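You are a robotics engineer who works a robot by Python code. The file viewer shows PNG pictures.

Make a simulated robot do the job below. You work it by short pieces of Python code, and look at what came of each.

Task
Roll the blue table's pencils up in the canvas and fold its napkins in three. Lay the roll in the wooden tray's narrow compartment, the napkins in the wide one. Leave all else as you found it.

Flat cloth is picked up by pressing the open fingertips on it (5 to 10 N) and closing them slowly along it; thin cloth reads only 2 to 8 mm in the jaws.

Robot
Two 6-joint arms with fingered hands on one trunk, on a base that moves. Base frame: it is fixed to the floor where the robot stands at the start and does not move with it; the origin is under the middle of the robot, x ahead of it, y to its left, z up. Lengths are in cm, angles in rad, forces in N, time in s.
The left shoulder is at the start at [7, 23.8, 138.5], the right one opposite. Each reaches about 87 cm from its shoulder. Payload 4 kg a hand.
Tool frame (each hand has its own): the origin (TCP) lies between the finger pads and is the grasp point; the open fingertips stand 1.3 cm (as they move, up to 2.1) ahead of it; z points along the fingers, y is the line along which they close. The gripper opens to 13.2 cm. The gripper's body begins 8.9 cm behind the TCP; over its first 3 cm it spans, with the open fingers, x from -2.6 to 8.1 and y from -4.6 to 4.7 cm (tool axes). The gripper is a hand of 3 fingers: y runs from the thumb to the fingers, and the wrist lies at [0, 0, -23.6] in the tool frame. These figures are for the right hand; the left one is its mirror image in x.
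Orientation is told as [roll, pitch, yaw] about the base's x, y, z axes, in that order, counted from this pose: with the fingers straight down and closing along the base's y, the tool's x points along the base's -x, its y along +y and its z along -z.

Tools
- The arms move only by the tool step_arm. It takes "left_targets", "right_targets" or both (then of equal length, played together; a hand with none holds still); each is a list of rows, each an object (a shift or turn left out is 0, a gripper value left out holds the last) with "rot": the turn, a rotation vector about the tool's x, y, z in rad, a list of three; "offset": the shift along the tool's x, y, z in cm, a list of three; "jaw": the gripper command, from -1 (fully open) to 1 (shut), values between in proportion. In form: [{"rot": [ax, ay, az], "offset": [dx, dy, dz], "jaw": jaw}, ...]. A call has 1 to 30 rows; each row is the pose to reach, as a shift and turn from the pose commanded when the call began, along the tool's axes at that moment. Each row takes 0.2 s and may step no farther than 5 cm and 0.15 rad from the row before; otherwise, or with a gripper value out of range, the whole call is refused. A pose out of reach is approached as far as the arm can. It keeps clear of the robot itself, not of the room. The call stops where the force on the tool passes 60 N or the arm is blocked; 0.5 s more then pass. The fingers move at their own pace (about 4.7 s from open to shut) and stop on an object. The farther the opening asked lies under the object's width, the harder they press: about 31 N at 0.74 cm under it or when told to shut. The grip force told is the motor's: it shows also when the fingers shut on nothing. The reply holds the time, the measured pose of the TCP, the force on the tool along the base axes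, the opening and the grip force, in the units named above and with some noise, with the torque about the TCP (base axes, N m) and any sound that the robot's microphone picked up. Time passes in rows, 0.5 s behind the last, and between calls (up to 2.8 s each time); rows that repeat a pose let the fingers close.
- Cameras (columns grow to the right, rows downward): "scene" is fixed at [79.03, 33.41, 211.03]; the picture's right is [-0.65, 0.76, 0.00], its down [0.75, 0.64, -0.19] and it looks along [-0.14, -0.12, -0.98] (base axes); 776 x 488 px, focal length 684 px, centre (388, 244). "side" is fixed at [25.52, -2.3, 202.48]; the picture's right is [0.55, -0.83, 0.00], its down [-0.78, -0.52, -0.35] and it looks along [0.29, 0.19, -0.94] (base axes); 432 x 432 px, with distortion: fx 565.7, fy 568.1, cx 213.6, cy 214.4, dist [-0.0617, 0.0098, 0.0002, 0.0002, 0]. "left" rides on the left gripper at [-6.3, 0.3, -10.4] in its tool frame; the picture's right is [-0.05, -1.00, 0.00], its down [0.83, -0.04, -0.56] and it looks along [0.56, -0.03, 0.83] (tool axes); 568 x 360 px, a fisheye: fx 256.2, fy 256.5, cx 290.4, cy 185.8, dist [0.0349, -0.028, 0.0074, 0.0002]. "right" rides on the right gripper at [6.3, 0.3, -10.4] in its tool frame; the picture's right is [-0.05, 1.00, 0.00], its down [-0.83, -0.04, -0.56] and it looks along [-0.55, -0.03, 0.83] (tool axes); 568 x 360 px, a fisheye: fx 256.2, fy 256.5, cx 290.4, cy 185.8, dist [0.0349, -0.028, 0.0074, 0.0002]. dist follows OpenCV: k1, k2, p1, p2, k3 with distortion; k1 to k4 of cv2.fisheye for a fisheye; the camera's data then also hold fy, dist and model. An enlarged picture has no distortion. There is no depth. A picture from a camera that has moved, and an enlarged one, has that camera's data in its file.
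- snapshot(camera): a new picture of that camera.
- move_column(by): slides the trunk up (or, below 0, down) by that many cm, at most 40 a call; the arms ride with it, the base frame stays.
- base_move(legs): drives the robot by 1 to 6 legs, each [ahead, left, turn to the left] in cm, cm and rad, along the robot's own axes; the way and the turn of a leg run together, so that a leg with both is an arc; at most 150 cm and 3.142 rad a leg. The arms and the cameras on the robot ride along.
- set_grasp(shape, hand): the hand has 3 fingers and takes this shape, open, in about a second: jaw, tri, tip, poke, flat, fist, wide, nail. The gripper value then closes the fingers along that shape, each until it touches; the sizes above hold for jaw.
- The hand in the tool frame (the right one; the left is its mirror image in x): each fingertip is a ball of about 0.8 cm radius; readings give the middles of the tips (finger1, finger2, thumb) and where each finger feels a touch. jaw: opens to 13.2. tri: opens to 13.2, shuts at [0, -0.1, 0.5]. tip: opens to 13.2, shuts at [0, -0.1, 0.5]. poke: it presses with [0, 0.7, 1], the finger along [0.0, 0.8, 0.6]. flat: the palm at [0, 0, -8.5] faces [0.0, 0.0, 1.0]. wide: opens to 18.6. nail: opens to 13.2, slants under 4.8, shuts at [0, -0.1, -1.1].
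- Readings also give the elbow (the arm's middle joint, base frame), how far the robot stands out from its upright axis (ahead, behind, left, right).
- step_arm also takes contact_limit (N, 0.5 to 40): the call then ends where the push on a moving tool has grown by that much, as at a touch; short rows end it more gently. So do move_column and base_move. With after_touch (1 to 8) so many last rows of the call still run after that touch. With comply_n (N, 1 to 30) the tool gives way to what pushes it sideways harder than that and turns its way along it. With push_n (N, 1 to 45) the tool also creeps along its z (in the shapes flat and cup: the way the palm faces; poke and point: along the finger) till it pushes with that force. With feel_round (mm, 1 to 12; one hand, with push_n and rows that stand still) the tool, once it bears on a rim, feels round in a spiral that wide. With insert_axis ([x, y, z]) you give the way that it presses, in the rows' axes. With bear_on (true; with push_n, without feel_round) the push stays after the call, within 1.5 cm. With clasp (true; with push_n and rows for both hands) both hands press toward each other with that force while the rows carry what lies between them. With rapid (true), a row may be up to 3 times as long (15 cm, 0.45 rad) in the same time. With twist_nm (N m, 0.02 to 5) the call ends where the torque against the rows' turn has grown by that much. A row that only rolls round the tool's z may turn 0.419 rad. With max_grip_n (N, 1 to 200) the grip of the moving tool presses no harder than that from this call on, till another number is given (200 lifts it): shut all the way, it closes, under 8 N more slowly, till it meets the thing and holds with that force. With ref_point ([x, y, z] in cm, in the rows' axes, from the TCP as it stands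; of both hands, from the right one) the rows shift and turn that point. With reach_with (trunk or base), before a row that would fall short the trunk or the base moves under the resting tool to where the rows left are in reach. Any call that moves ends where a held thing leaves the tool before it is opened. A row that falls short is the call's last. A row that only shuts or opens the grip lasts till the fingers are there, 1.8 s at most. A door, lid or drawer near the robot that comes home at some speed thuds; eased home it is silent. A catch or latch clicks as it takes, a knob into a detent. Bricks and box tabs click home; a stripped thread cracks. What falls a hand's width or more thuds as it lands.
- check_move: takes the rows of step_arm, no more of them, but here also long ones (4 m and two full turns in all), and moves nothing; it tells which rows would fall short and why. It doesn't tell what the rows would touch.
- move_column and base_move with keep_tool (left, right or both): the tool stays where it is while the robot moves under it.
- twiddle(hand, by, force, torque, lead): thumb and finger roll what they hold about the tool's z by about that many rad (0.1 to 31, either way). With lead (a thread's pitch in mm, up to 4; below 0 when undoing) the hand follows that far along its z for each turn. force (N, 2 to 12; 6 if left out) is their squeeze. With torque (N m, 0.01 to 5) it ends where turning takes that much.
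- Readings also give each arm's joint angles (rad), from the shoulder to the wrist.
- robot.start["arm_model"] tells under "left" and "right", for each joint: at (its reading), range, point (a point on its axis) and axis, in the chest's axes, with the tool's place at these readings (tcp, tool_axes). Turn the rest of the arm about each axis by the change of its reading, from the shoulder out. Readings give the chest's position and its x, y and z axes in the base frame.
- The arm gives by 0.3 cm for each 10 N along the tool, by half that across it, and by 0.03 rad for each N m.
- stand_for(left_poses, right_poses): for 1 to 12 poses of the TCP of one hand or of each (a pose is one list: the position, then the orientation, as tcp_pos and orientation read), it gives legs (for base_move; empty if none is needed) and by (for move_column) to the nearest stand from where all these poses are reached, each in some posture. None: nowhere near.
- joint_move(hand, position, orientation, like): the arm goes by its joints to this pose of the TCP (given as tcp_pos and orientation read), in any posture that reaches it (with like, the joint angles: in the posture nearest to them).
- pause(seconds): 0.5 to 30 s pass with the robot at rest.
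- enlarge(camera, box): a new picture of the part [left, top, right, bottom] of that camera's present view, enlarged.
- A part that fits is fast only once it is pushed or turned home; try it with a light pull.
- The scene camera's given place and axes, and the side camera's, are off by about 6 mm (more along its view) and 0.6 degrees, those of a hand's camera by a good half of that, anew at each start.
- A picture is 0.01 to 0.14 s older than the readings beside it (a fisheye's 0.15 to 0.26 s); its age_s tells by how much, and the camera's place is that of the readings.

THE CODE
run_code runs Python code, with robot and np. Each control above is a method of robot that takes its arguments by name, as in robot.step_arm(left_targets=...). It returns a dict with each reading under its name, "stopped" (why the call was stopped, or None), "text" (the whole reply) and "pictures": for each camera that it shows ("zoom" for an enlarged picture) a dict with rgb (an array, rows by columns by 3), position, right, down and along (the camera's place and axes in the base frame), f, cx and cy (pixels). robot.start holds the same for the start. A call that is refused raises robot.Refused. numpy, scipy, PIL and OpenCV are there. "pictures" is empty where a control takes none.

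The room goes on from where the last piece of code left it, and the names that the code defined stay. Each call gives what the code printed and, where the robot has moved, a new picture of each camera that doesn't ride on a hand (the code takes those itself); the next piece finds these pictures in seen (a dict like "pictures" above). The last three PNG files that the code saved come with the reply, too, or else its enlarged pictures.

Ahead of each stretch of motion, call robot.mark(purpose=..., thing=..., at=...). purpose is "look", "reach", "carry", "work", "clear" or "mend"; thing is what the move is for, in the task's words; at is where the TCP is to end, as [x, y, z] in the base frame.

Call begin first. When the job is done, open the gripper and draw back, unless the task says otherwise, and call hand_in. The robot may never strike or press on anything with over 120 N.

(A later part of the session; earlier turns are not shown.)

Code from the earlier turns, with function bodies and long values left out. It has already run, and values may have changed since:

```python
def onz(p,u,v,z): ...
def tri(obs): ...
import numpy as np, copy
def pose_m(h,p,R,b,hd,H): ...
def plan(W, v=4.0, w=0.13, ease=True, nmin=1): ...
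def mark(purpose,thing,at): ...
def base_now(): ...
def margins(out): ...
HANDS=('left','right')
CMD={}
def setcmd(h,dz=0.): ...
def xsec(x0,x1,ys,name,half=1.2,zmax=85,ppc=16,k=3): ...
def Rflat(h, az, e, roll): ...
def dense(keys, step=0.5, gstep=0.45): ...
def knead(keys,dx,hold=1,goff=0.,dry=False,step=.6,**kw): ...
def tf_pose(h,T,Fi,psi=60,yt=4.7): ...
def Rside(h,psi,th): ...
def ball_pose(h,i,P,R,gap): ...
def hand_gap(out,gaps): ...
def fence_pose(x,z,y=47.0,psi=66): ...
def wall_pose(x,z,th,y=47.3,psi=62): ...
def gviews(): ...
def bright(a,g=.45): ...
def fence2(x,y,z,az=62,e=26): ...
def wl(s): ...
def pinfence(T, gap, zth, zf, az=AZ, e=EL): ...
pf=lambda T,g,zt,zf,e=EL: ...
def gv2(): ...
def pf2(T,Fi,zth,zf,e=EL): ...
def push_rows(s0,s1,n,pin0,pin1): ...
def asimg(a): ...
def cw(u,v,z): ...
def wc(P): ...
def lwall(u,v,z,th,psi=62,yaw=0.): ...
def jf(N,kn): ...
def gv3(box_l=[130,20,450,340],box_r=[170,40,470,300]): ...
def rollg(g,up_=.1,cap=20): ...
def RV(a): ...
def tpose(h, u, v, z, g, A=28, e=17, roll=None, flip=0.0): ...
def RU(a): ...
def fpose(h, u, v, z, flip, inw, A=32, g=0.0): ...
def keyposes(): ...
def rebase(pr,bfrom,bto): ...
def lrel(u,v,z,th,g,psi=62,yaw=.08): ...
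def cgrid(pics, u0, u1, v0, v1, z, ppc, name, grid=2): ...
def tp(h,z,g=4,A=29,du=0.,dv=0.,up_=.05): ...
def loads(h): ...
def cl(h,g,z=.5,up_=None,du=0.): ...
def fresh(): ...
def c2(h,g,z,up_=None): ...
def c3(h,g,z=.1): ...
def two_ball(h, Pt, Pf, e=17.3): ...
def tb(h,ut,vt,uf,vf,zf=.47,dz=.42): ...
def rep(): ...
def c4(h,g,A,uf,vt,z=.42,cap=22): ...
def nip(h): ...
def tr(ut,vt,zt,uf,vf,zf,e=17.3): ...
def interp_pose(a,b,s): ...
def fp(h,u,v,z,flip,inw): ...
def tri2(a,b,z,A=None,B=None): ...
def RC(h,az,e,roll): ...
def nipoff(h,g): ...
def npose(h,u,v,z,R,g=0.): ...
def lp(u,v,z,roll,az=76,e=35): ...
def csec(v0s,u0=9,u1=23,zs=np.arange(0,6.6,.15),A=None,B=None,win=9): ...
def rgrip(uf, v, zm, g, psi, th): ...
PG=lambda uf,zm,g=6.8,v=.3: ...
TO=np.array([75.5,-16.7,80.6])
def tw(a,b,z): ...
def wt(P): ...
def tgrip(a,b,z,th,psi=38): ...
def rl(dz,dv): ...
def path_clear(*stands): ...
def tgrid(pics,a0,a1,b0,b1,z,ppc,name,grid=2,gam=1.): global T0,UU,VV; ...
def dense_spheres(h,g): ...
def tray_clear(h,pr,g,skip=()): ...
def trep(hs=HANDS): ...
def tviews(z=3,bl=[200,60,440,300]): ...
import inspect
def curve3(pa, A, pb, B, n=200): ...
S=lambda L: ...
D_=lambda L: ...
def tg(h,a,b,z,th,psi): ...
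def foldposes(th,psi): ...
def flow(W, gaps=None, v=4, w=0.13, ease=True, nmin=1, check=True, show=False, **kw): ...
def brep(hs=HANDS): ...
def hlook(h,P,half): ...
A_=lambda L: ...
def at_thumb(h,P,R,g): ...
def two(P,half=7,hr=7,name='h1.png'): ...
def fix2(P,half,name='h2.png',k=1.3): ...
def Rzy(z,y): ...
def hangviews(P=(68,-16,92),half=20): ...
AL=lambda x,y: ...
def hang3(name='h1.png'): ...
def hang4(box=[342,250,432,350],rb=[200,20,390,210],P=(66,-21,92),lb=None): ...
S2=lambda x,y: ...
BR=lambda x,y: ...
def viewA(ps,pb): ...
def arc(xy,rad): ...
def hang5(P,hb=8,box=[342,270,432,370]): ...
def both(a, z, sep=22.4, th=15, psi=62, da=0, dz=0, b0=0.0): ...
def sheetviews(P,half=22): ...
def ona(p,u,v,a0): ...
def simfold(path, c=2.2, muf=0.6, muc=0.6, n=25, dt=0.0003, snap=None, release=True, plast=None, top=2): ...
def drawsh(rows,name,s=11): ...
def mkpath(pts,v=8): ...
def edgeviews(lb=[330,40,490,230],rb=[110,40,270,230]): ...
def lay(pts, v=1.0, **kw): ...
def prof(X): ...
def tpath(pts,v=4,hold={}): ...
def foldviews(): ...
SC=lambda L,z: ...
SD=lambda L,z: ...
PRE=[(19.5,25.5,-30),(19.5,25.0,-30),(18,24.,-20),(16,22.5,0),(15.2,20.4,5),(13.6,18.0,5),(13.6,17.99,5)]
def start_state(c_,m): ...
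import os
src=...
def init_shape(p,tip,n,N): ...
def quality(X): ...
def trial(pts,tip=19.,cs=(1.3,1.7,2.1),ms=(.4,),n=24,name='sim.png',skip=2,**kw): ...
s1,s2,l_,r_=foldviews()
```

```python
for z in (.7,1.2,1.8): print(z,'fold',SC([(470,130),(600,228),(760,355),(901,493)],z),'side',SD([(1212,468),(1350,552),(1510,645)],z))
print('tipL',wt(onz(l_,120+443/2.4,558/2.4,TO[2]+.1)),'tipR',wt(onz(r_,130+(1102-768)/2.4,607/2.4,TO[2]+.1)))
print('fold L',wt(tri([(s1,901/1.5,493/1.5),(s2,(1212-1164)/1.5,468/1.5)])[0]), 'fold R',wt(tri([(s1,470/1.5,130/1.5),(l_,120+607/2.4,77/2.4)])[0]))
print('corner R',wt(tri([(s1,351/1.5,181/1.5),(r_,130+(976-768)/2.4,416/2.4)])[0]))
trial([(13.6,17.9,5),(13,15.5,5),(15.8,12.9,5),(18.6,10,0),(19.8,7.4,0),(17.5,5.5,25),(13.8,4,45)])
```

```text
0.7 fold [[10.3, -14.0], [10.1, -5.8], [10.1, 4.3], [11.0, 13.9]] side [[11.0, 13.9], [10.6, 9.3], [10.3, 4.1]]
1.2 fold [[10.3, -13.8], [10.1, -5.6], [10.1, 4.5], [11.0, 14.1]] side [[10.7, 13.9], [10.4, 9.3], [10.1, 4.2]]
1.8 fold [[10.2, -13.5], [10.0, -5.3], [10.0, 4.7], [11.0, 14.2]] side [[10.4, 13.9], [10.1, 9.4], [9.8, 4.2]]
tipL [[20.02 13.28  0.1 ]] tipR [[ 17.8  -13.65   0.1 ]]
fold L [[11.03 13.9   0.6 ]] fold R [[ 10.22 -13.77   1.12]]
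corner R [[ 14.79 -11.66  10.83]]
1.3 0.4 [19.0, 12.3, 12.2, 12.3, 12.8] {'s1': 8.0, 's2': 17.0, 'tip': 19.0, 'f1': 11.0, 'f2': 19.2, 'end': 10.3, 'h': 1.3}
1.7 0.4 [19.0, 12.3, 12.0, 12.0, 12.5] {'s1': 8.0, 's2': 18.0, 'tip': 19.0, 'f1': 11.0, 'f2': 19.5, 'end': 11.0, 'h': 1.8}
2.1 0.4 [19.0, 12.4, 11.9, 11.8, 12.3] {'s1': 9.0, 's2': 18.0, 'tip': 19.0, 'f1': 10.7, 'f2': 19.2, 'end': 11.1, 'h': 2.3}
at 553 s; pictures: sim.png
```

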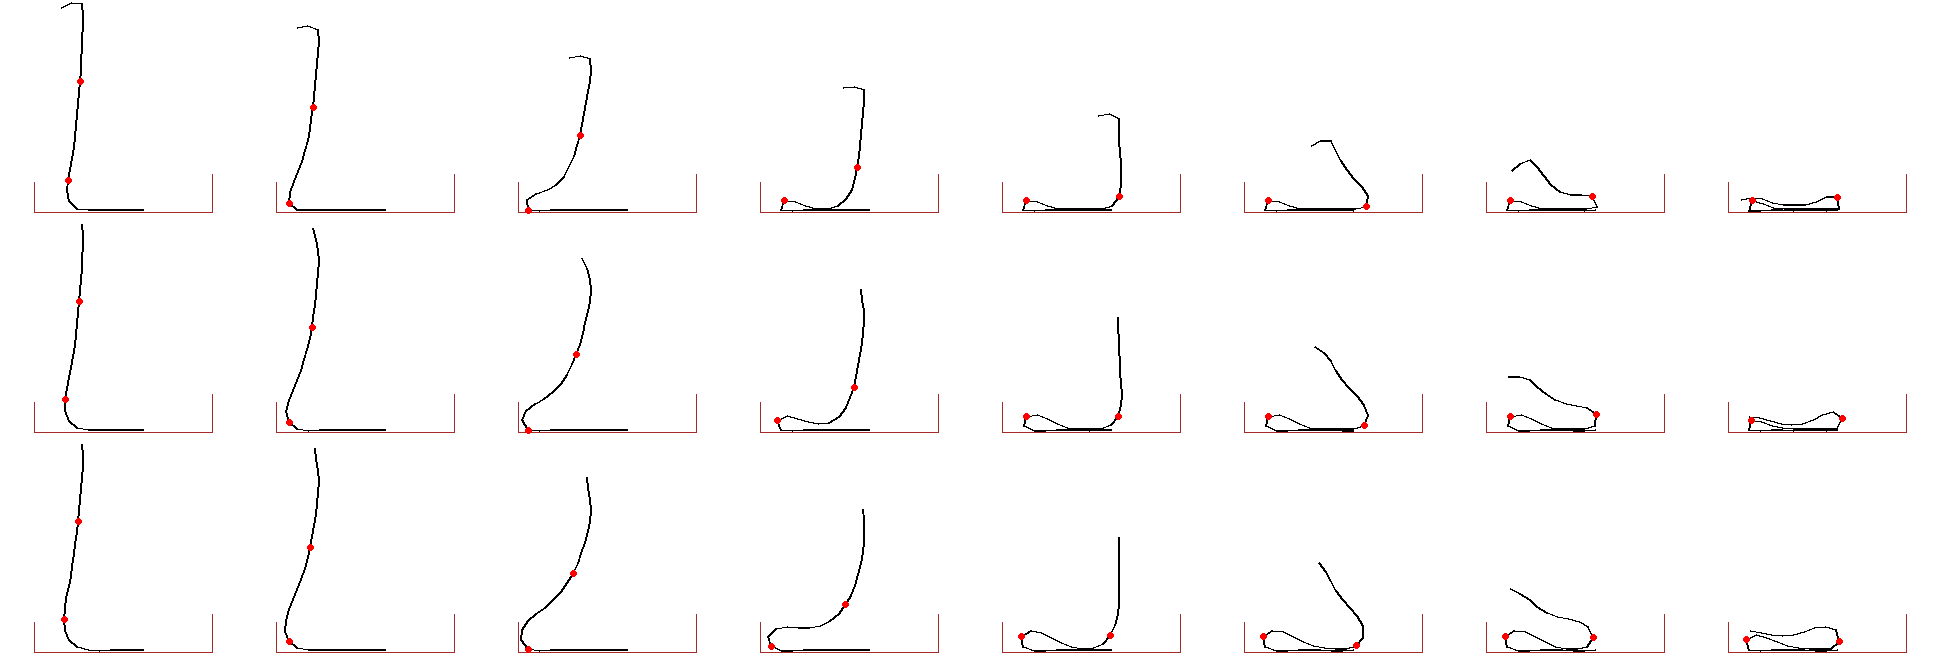

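```python
def lay2(L,R_,v=1.0,psi=55,go=True,minc=.25,**kw):
    # per hand: (a,b,z,lean)
    W={'left':[tg('left',p[0],p[1],p[2],p[3],p[4] if len(p)>4 else psi) for p in L],'right':[tg('right',p[0],p[1],p[2],p[3],p[4] if len(p)>4 else psi) for p in R_]}
    out,kn=plan({h:[CMD[h]]+W[h] for h in W},v,.08); cl={h:min(tray_clear(h,x,0.) for x in out[h]) for h in HANDS}; print('clear',cl,'sep',np.round([np.linalg.norm(np.subtract(l[:3],r[:3])) for l,r in zip(L,R_)],1),{h:m[:3] for h,m in margins(out).items()})
    if not go: return
    assert all(c[0]>minc for c in cl.values())
    return flow(W,{'left':0,'right':0},v=v,w=.08,**kw)
L=[(20.5,12.25,9.3,8),(17.4,12.25,7.2,22),(14.6,12.25,5.6,30)]
Rr=[(19.2,-10.45,5.9,8),(17.9,-10.45,4.4,22),(16.1,-10.45,3.6,30)]
lay2(L,Rr,go=False)
r=lay2(L,Rr,v=1.)
s1,s2,l_,r_=foldviews()
```

```text
clear {'left': (1.36, 'lend', 11), 'right': (1.14, 'rend', 11)} sep [23.  22.9 22.8] {'left': (0.41, 0, 0.01), 'right': (0.15, 10, 0.01)}
clear {'left': (1.36, 'lend', 11), 'right': (1.14, 'rend', 11)} sep [23.  22.9 22.8] {'left': (0.41, 0, 0.01), 'right': (0.15, 10, 0.01)}
11 rows {'left': (0.41, 0, 0.01), 'right': (0.15, 10, 0.01)}
left None tcp [89.35, -3.38, 86.43] gap 0.0 grip 31.0 tips [[89.1, -4.5, 87.1], [90.5, -3.3, 85.5], [89.1, -3.7, 86.0]] F [-0.9, -0.8, -0.3]
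right None tcp [92.01, -26.67, 84.42] gap 0.0 grip 30.8 tips [[91.8, -25.5, 85.0], [92.9, -26.9, 83.4], [91.9, -26.5, 84.3]] F [-0.4, -0.1, -0.4]
at 559 s; pictures: scene, side, h1.png, h2.png
```

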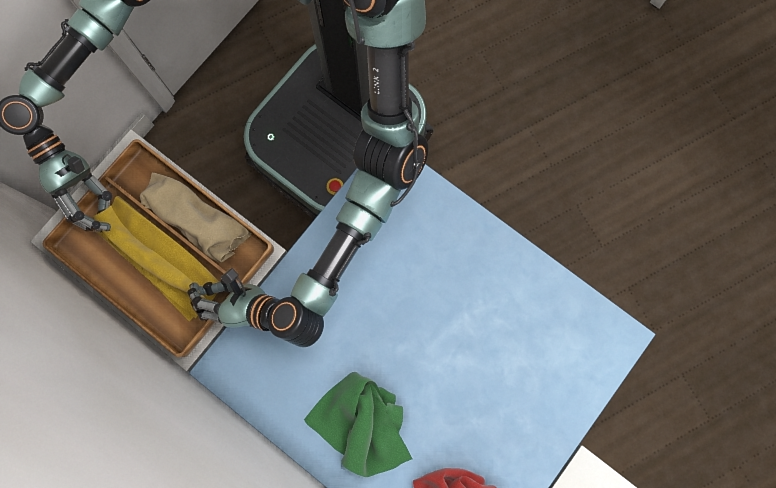

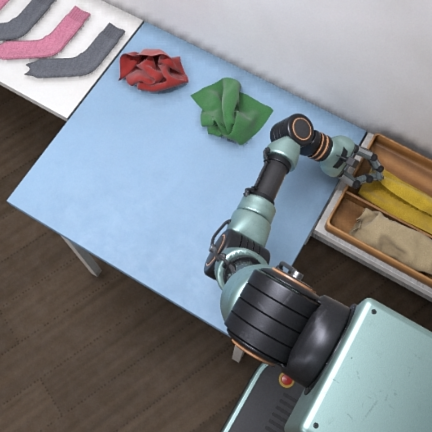

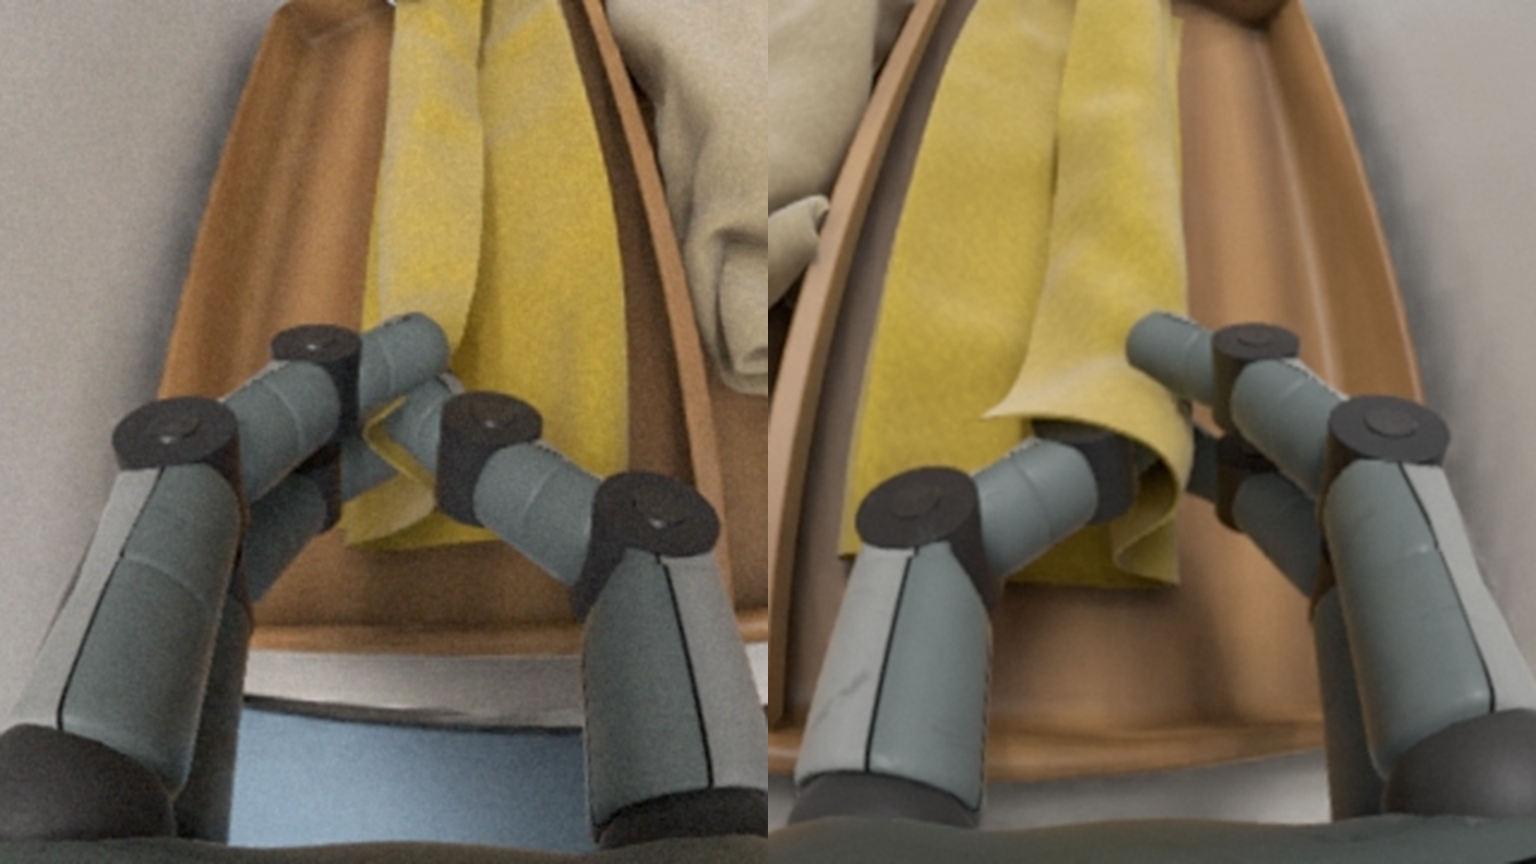

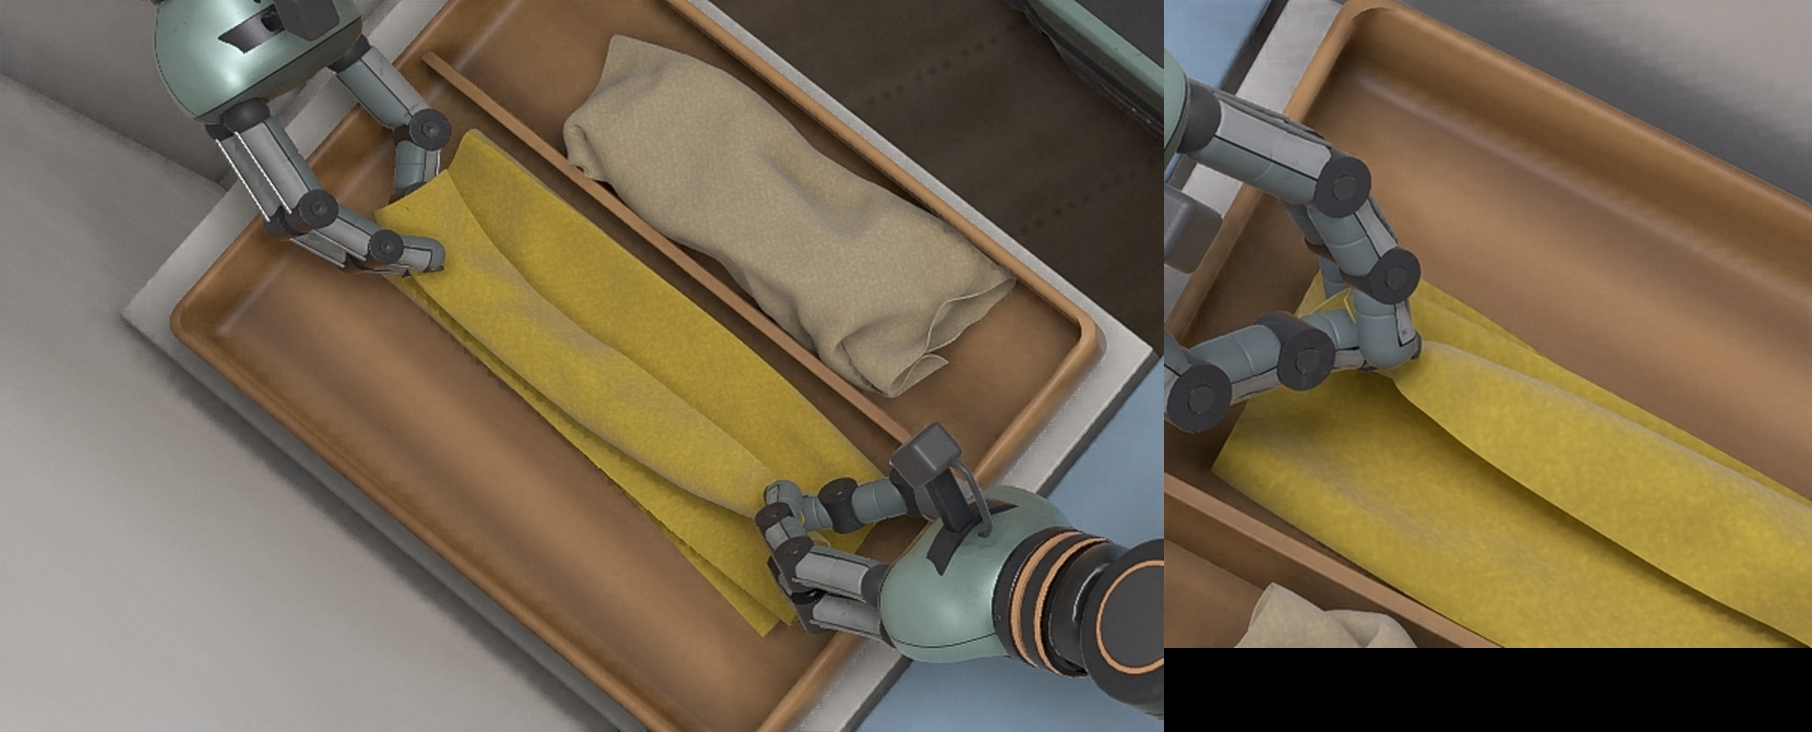

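```python
print('fold2',SC([(410,280),(520,385),(640,495),(793,622)],.6),'tip',SC([(430,320),(600,468),(763,636)],.1))
for L,Rr in [([(13.0,12.25,4.1,35,48),(12.5,12.25,3.4,36,45)],[(14.9,-10.45,3.1,36,52),(14.2,-10.45,2.7,40,50)]),([(13.0,12.25,4.1,28,48),(12.6,12.25,3.5,28,45)],[(14.9,-10.45,3.1,36,52),(14.2,-10.45,2.8,38,50)])]:
    lay2(L,Rr,go=False)
    for g_ in (1.,1.6,2.2): print(g_,tray_clear('left',tg('left',*L[-1]),g_),tray_clear('right',tg('right',*Rr[-1]),g_))
```

```text
fold2 [[17.6, -11.3], [18.2, -3.8], [18.6, 4.2], [18.7, 13.8]] tip [[18.5, -9.5], [18.9, 1.7], [20.1, 13.0]]
clear {'left': (-0.33, 'div', 35), 'right': (-0.95, 'div', 11)} sep [22.8 22.8] {'left': (0.49, 4, 0.02), 'right': (0.11, 4, 0.02)}
1.0 (-0.6, 'div', 35) (-1.05, 'div', 11)
1.6 (-0.75, 'div', 35) (-1.05, 'div', 11)
2.2 (-0.89, 'div', 35) (-1.05, 'div', 11)
clear {'left': (0.23, 'div', 35), 'right': (-0.96, 'div', 11)} sep [22.8 22.8] {'left': (0.48, 3, 0.02), 'right': (0.11, 3, 0.01)}
1.0 (-0.01, 'div', 35) (-1.05, 'div', 11)
1.6 (-0.16, 'div', 10) (-1.05, 'div', 11)
2.2 (-0.45, 'div', 10) (-1.05, 'div', 11)
at 559 s; pictures: none, as the robot has not moved
```

```python
bb=base_now()
for h,P in [('left',(12.7,12.25,3.3)),('right',(14.3,-10.45,2.8))]:
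    for psi in (35,45,55):
        print(h,psi,[(th,tray_clear(h,tg(h,*P,th,psi),0)[0],tray_clear(h,tg(h,P[0]+.4,P[1],P[2]+.1,th,psi),1.6)[0],round(float(pose_m(h,*tg(h,*P,th,psi),bb[:2],bb[2],131.5)),2)) for th in (0,8,16,24)])
```

```text
left 35 [(0, 1.25, 1.31, 0.4), (8, 1.29, 1.03, 0.4), (16, 0.97, 0.65, 0.4), (24, 0.5, 0.3, 0.4)]
left 45 [(0, 0.76, 0.85, 0.42), (8, 1.03, 0.91, 0.45), (16, 0.73, 0.56, 0.45), (24, 0.29, 0.07, 0.45)]
left 55 [(0, 0.13, 0.21, 0.38), (8, 0.52, 0.67, 0.46), (16, 0.3, 0.3, 0.49), (24, -0.23, -0.26, 0.49)]
right 35 [(0, 1.15, 1.25, 0.1), (8, 1.29, 1.5, 0.06), (16, 1.26, 1.18, 0.03), (24, 0.65, 0.53, -0.0)]
right 45 [(0, 1.03, 1.13, 0.16), (8, 1.14, 1.36, 0.13), (16, 1.01, 0.92, 0.11), (24, 0.3, 0.26, 0.09)]
right 55 [(0, 0.7, 0.76, 0.22), (8, 1.02, 1.17, 0.2), (16, 0.5, 0.52, 0.18), (24, -0.16, -0.17, 0.16)]
at 559 s; pictures: none, as the robot has not moved
```

```python
r=lay2([(13.3,12.25,4.4,22,49),(12.6,12.25,3.3,15,45)],[(15.0,-10.45,3.2,22,50),(14.1,-10.45,2.8,15,45)],v=.7)
s1,s2,l_,r_=foldviews()
```

```text
clear {'left': (0.76, 'div', 35), 'right': (0.91, 'div', 11)} sep [22.8 22.8] {'left': (0.45, 5, 0.01), 'right': (0.09, 5, 0.02)}
6 rows {'left': (0.45, 5, 0.01), 'right': (0.09, 5, 0.02)}
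left None tcp [87.4, -3.56, 84.21] gap 0.0 grip 31.6 tips [[87.4, -4.8, 84.7], [88.1, -3.2, 83.0], [87.3, -3.8, 83.8]] F [-0.8, -0.6, 0.1]
right None tcp [90.06, -26.75, 83.66] gap 0.0 grip 31.2 tips [[90.0, -25.5, 84.1], [90.6, -27.3, 82.5], [90.0, -26.6, 83.6]] F [-0.5, 0.2, -0.4]
at 564 s; pictures: scene, side, h1.png, h2.png
```

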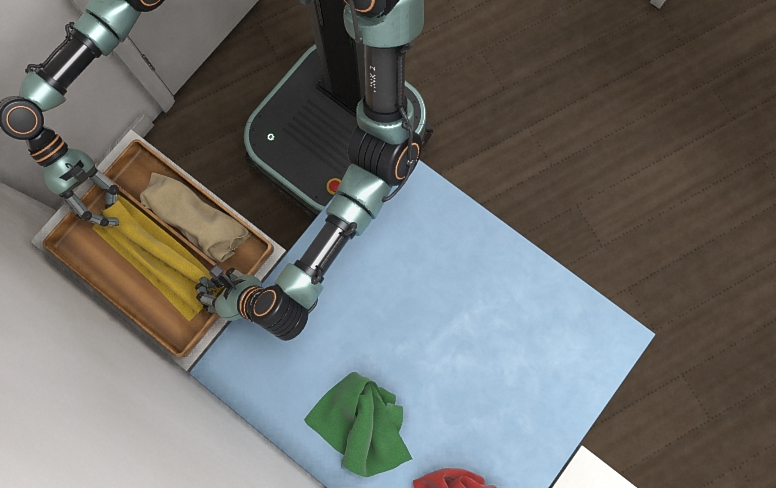

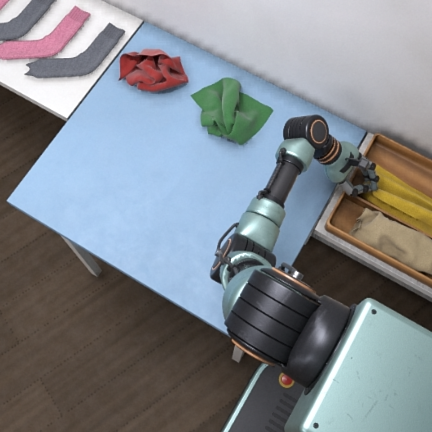

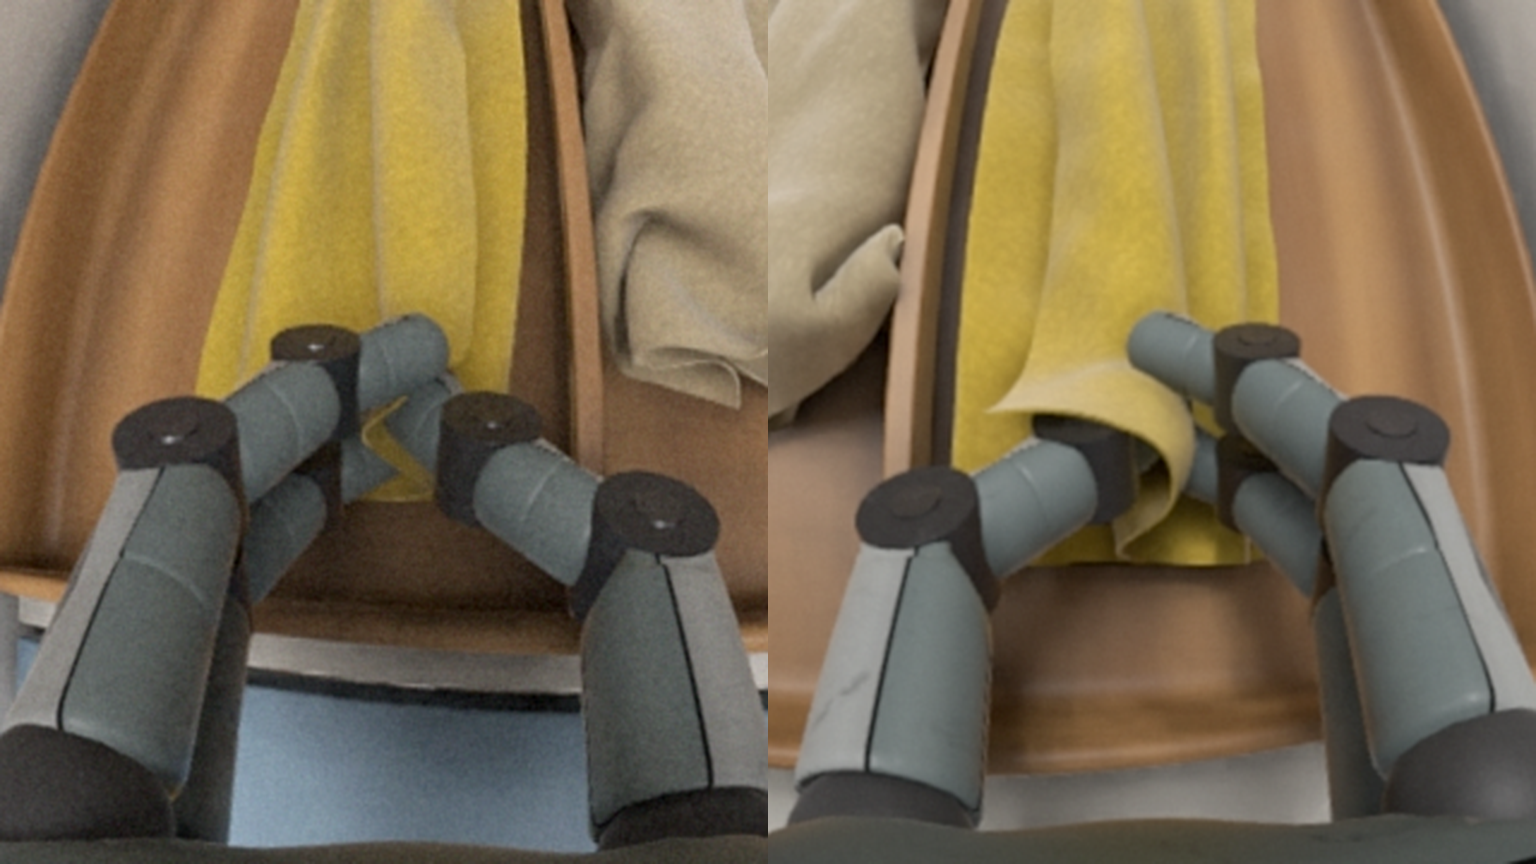

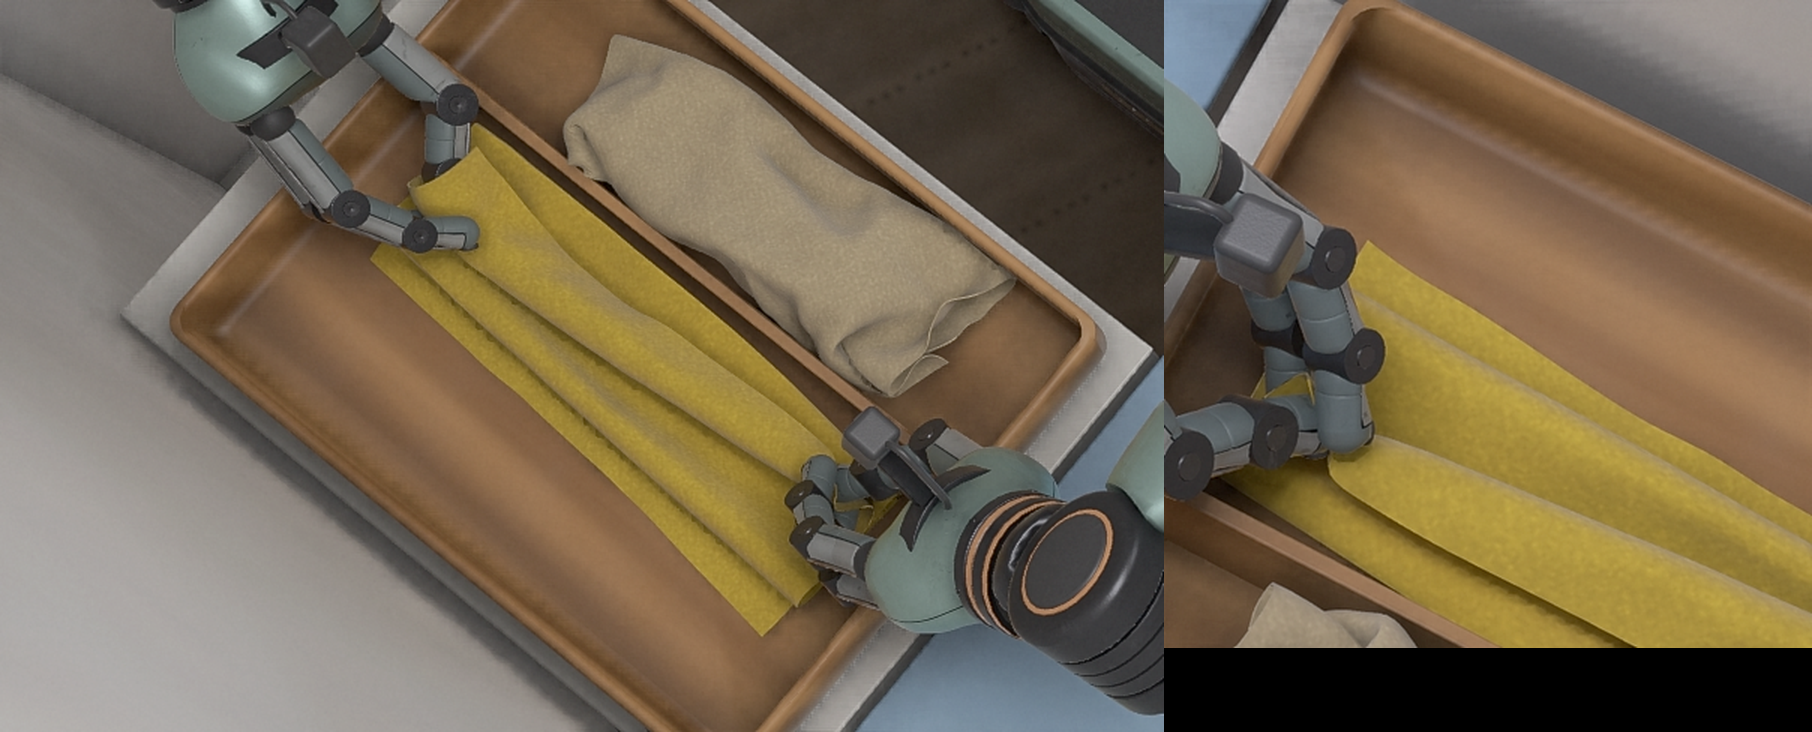

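```python
print('fold2',SC([(402,255),(520,365),(660,490),(797,607)],.8))
L=[(15.8,12.25,7.6,22,50),(20.8,12.25,8.3,22,52),(18.6,12.25,6.5,36,52),(15.9,12.25,5.0,48,48)]
Rr=[(16.9,-10.45,5.2,24,50),(20.4,-10.45,5.1,28,52),(19.0,-10.45,4.4,40,52),(17.0,-10.45,4.1,50,48)]
lay2(L,Rr,go=False)
print([ (tray_clear('left',tg('left',*L[-1]),g_),tray_clear('right',tg('right',*Rr[-1]),g_)) for g_ in (0,1.5)])
```

```text
fold2 [[16.9, -12.4], [17.4, -4.3], [17.8, 4.9], [18.1, 13.6]]
clear {'left': (0.04, 'lend', 11), 'right': (1.29, 'div', 36)} sep [22.9 22.9 22.8 22.7] {'left': (0.46, 0, 0.02), 'right': (0.09, 0, 0.02)}
[((0.04, 'lend', 11), (1.44, 'rend', 12)), ((-0.06, 'lend', 11), (1.44, 'rend', 12))]
at 564 s; pictures: none, as the robot has not moved
```

```python
L[-1]=(15.9,12.2,5.1,42,45)
mark('mend','yellow napkin',tw(17,-10.45,4.1))
r=lay2(L,Rr,v=1.1)
s1,s2,l_,r_=foldviews()
```

```text
clear {'left': (0.68, 'lend', 11), 'right': (1.3, 'rend', 11)} sep [22.9 22.9 22.8 22.7] {'left': (0.46, 0, 0.02), 'right': (0.09, 0, 0.02)}
17 rows {'left': (0.46, 0, 0.02), 'right': (0.09, 0, 0.02)}
left None tcp [90.51, -3.47, 85.91] gap 0.0 grip 30.7 tips [[90.2, -4.7, 86.3], [91.7, -3.1, 85.2], [90.5, -3.7, 85.5]] F [-1.7, 0.0, -0.8]
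right None tcp [92.8, -26.58, 84.88] gap 0.0 grip 31.2 tips [[92.5, -25.3, 85.3], [93.9, -27.0, 84.2], [92.8, -26.4, 84.8]] F [-0.5, 0.1, -0.7]
at 568 s; pictures: scene, side, h1.png, h2.png
```

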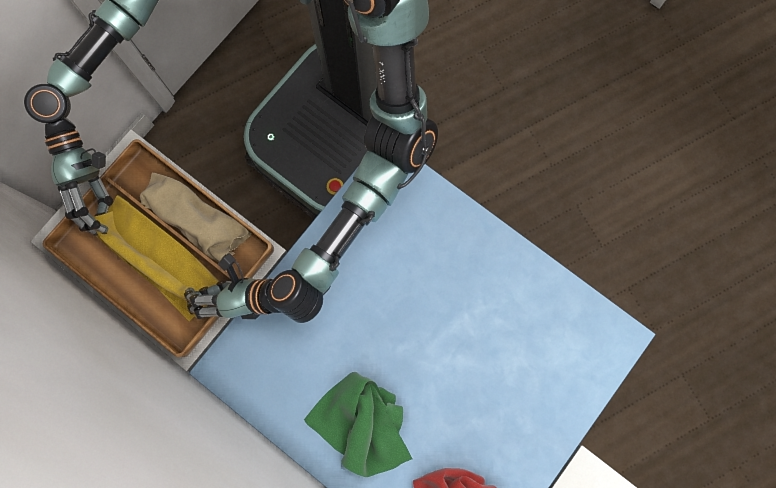

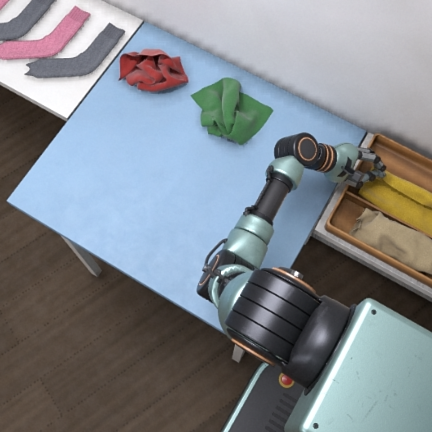

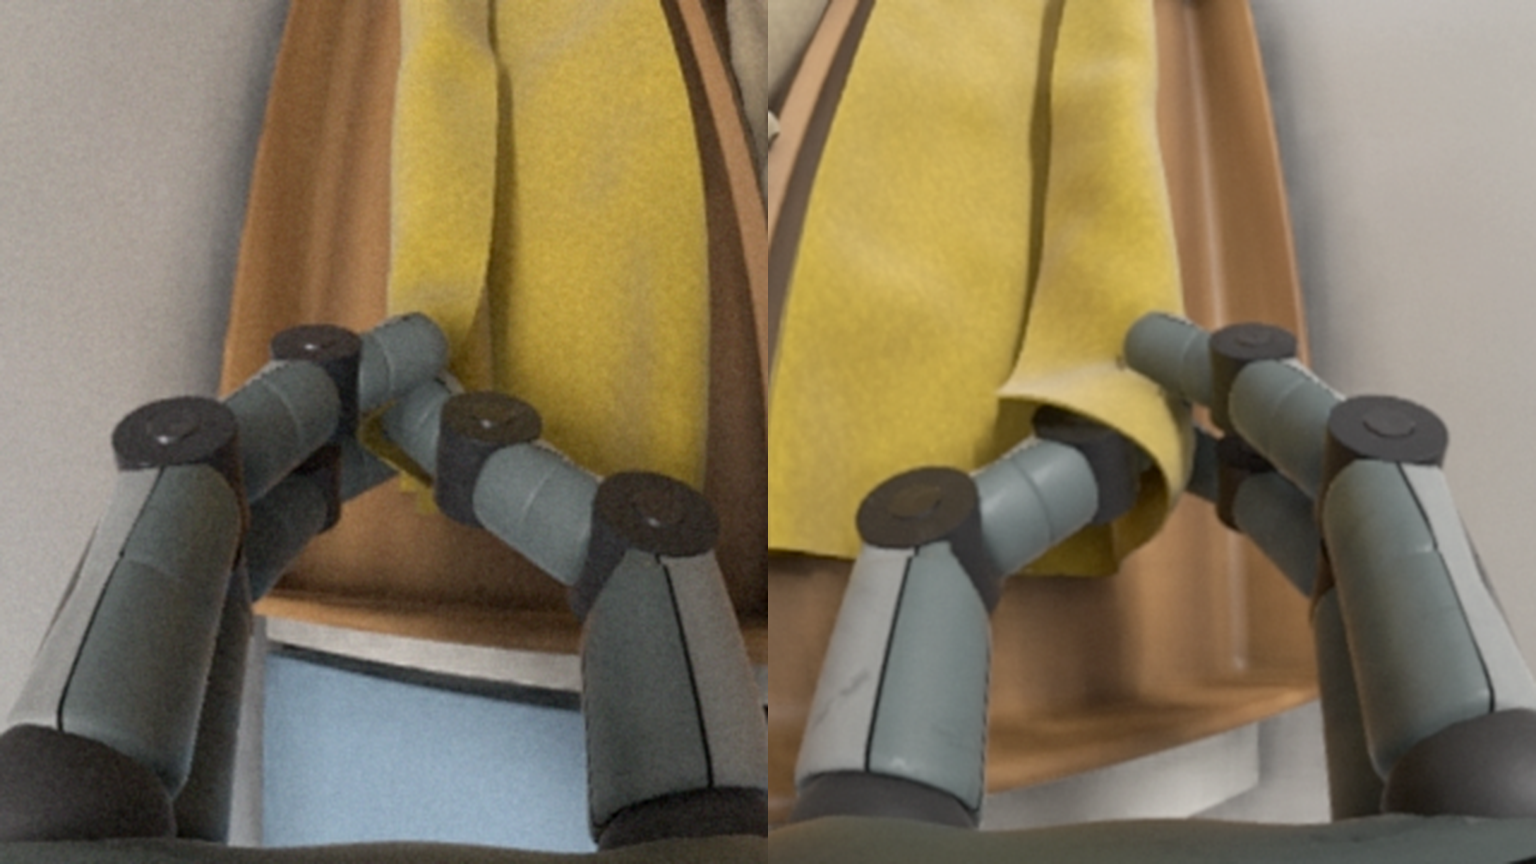

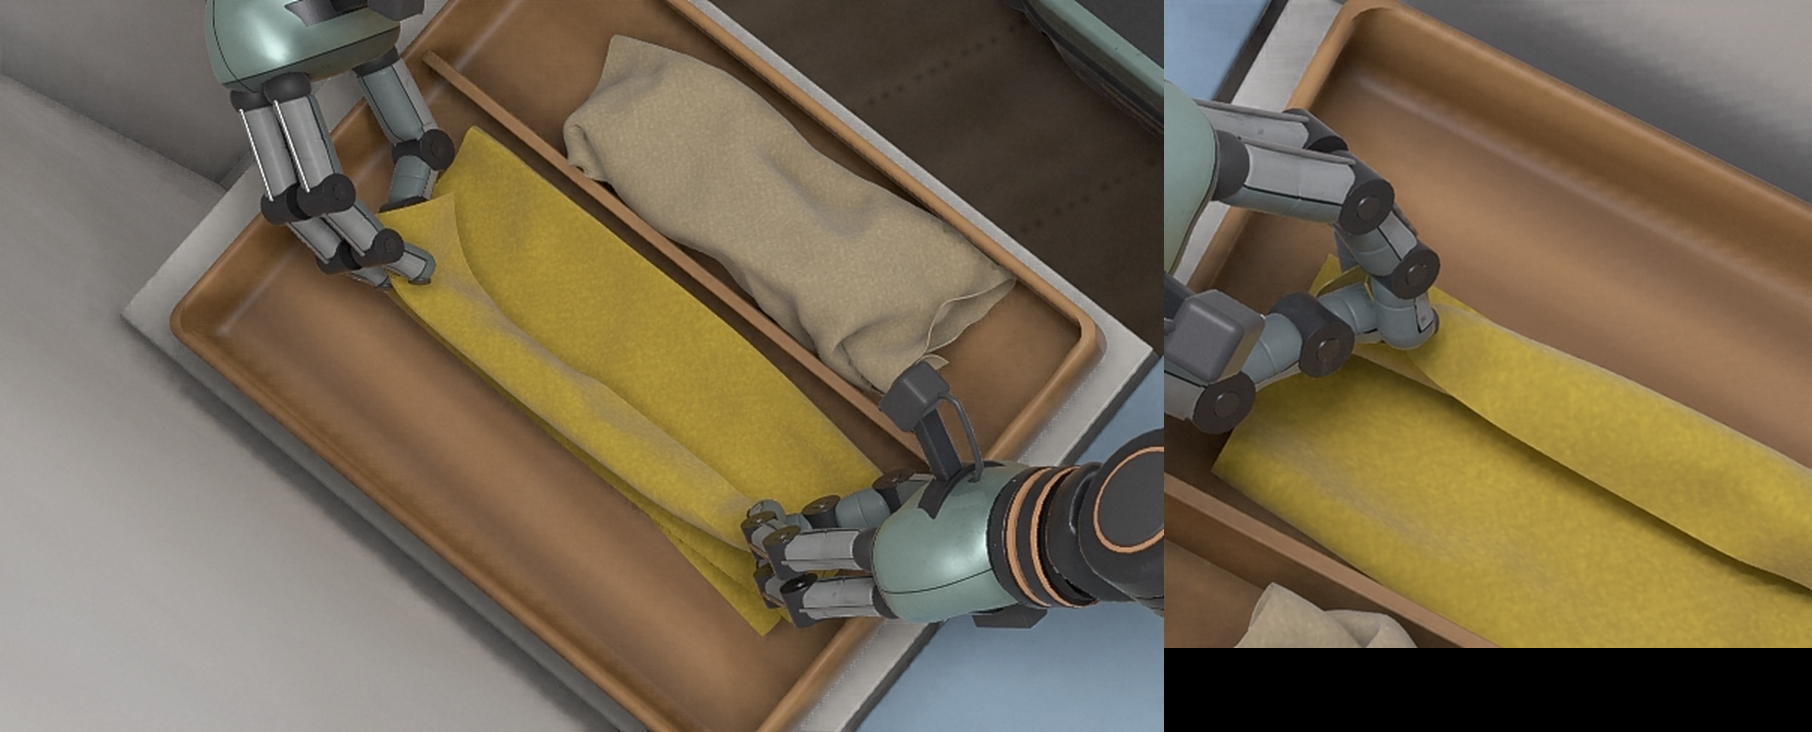

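```python
print('fold2',SC([(520,392),(640,495),(770,600)],.6))
mark('work','yellow napkin',tw(15.6,-10.45,4.3))
r=lay2([(14.1,12.25,5.8,22,52)],[(15.6,-10.45,4.3,22,54)],v=.6)
s1,s2,l_,r_=foldviews()
```

```text
fold2 [[18.4, -3.5], [18.6, 4.2], [18.6, 12.3]]
clear {'left': (0.78, 'lend', 11), 'right': (1.39, 'rend', 11)} sep [22.8] {'left': (0.48, 0, 0.02), 'right': (0.1, 0, 0.01)}
8 rows {'left': (0.48, 0, 0.02), 'right': (0.1, 0, 0.01)}
left None tcp [88.86, -3.44, 86.61] gap 0.0 grip 31.1 tips [[88.7, -4.6, 87.2], [89.8, -3.3, 85.5], [88.8, -3.7, 86.2]] F [-0.9, -0.5, -0.1]
right None tcp [91.51, -26.72, 85.12] gap 0.0 grip 31.1 tips [[91.4, -25.5, 85.7], [92.2, -27.0, 84.0], [91.4, -26.6, 85.0]] F [-0.2, 0.1, -1.1]
at 570 s; pictures: scene, side, h1.png, h2.png
```

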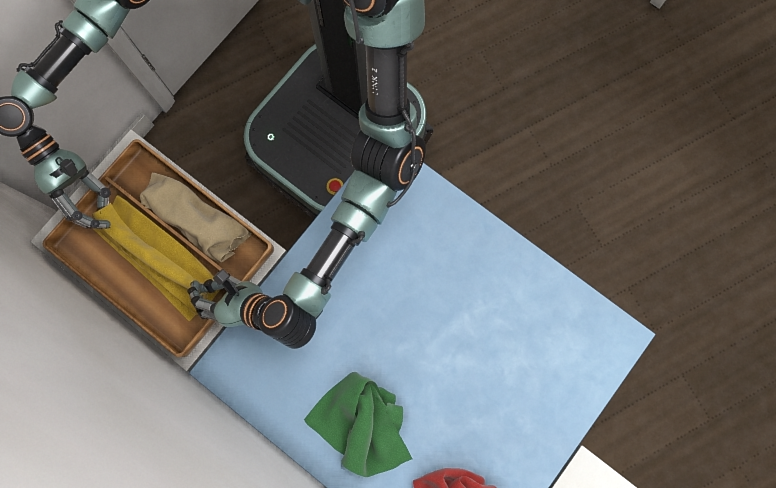

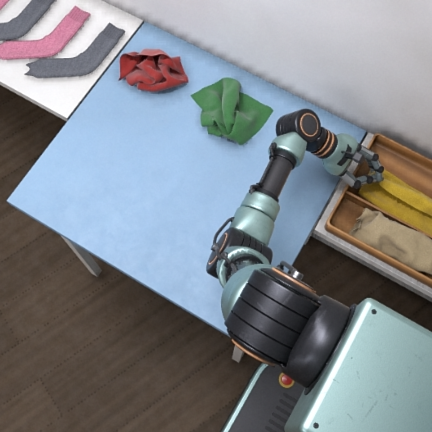

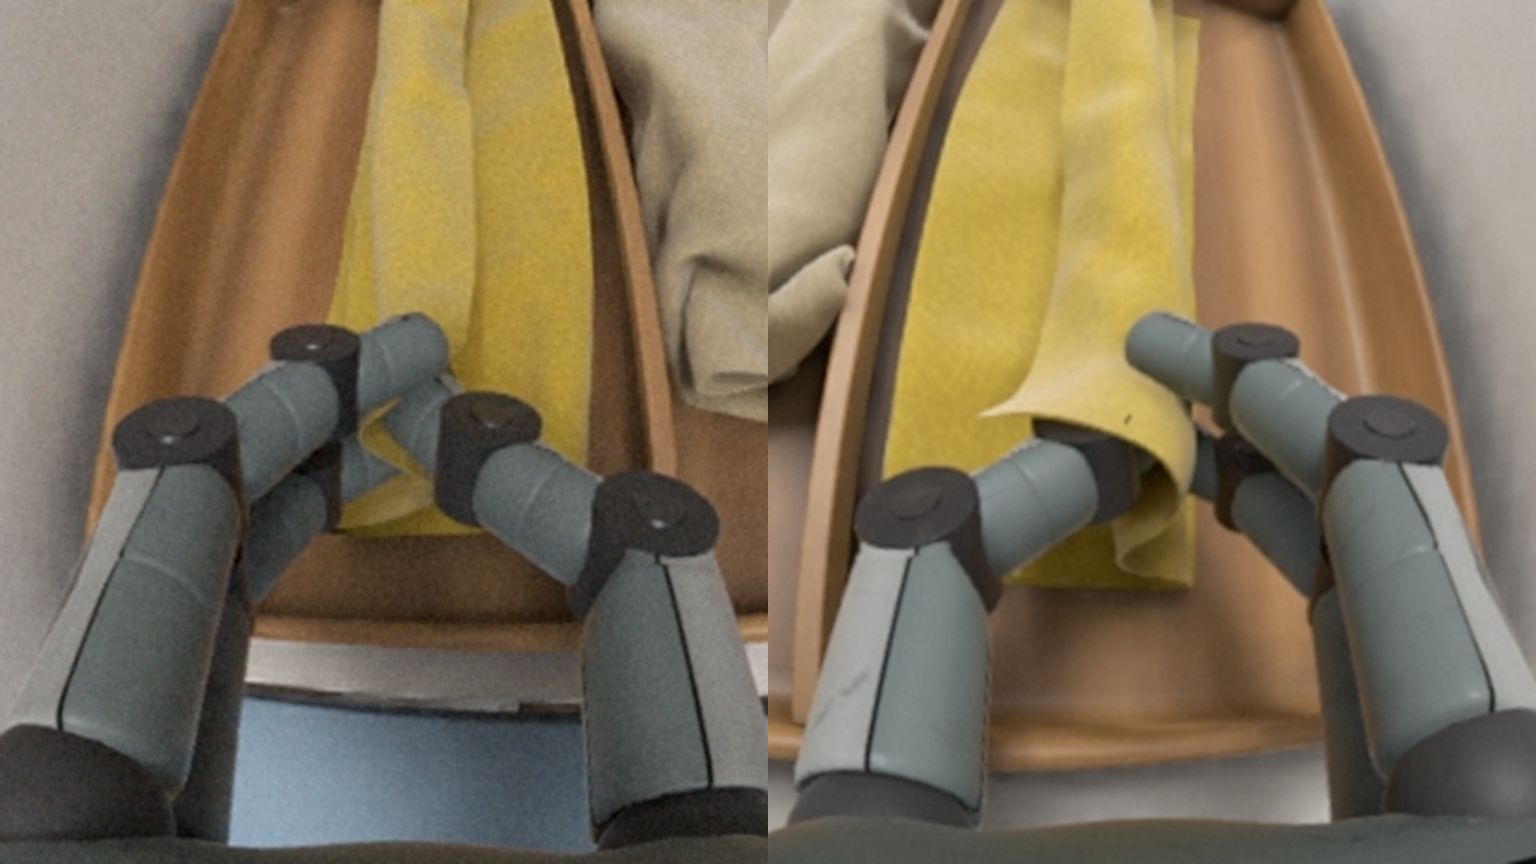

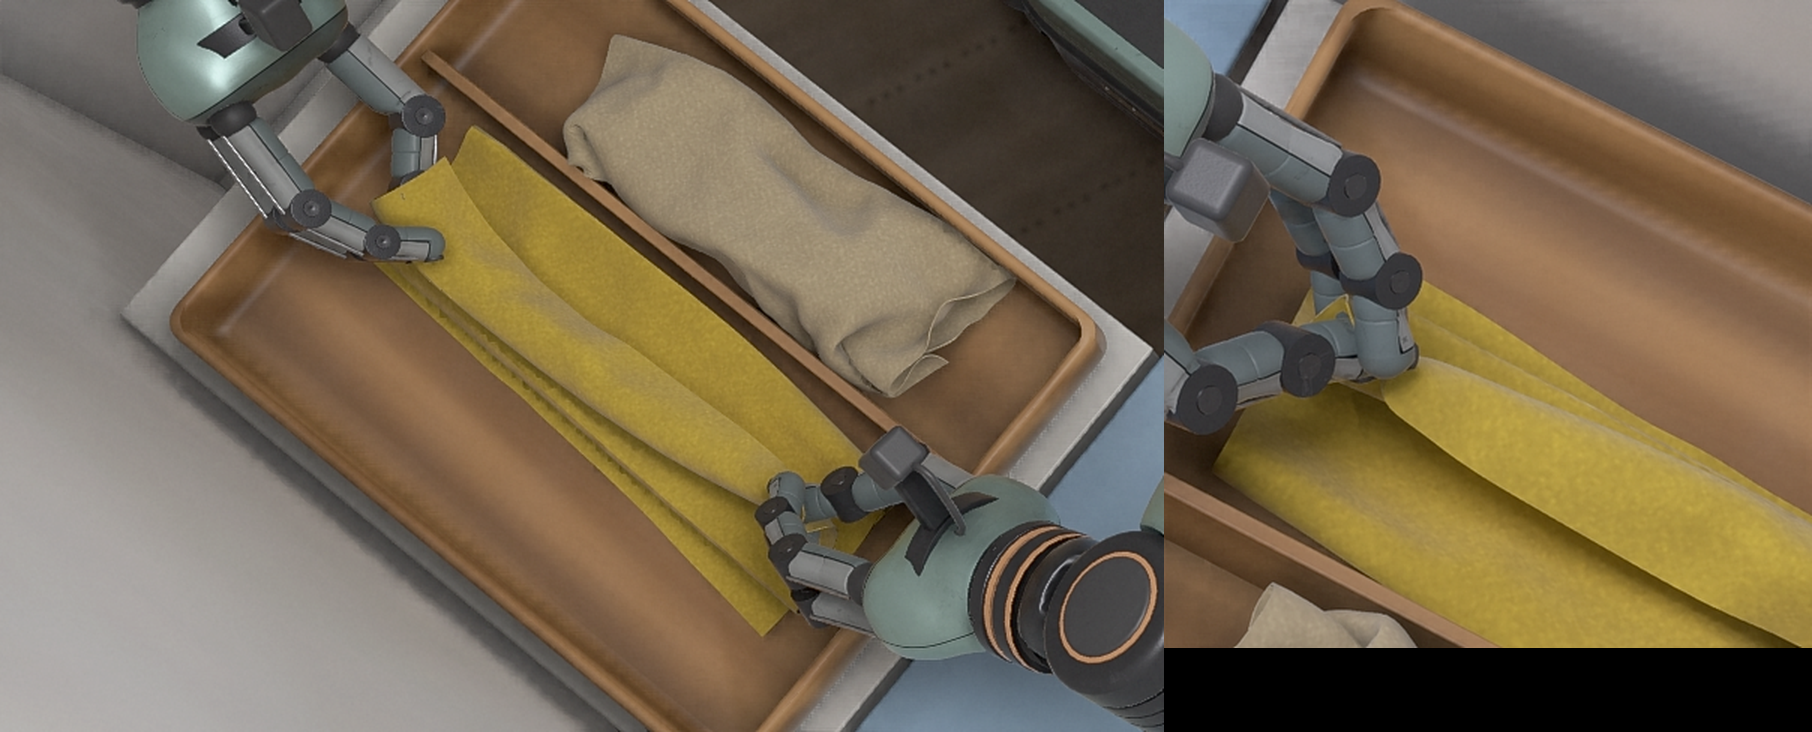

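```python
L=[(17.5,12.25,7.2,20,52),(21.2,12.25,6.9,20,52),(18.8,12.25,5.3,18,50),(15.8,12.25,4.3,15,47),(13.4,12.25,3.3,13,45)]
Rr=[(18.0,-10.45,4.6,22,52),(20.4,-10.45,3.8,22,52),(18.8,-10.45,3.3,20,50),(16.7,-10.45,3.0,17,48),(14.7,-10.45,2.7,14,46)]
mark('mend','yellow napkin',tw(14.7,-10.45,2.7))
r=lay2(L,Rr,v=1.1)
s1,s2,l_,r_=foldviews()
```

```text
clear {'left': (1.16, 'lend', 29), 'right': (1.13, 'floor', 4)} sep [22.9 22.9 22.8 22.8 22.7] {'left': (0.45, 15, 0.02), 'right': (0.1, 15, 0.02)}
16 rows {'left': (0.45, 15, 0.02), 'right': (0.1, 15, 0.02)}
left None tcp [88.18, -3.48, 84.2] gap 0.0 grip 31.3 tips [[88.1, -4.7, 84.7], [88.9, -3.1, 83.0], [88.0, -3.7, 83.8]] F [-0.7, -0.6, -0.2]
right None tcp [90.57, -26.72, 83.57] gap 0.0 grip 30.7 tips [[90.6, -25.4, 84.0], [91.1, -27.2, 82.4], [90.5, -26.6, 83.5]] F [-0.9, 0.4, -0.6]
at 574 s; pictures: scene, side, h1.png, h2.png
```

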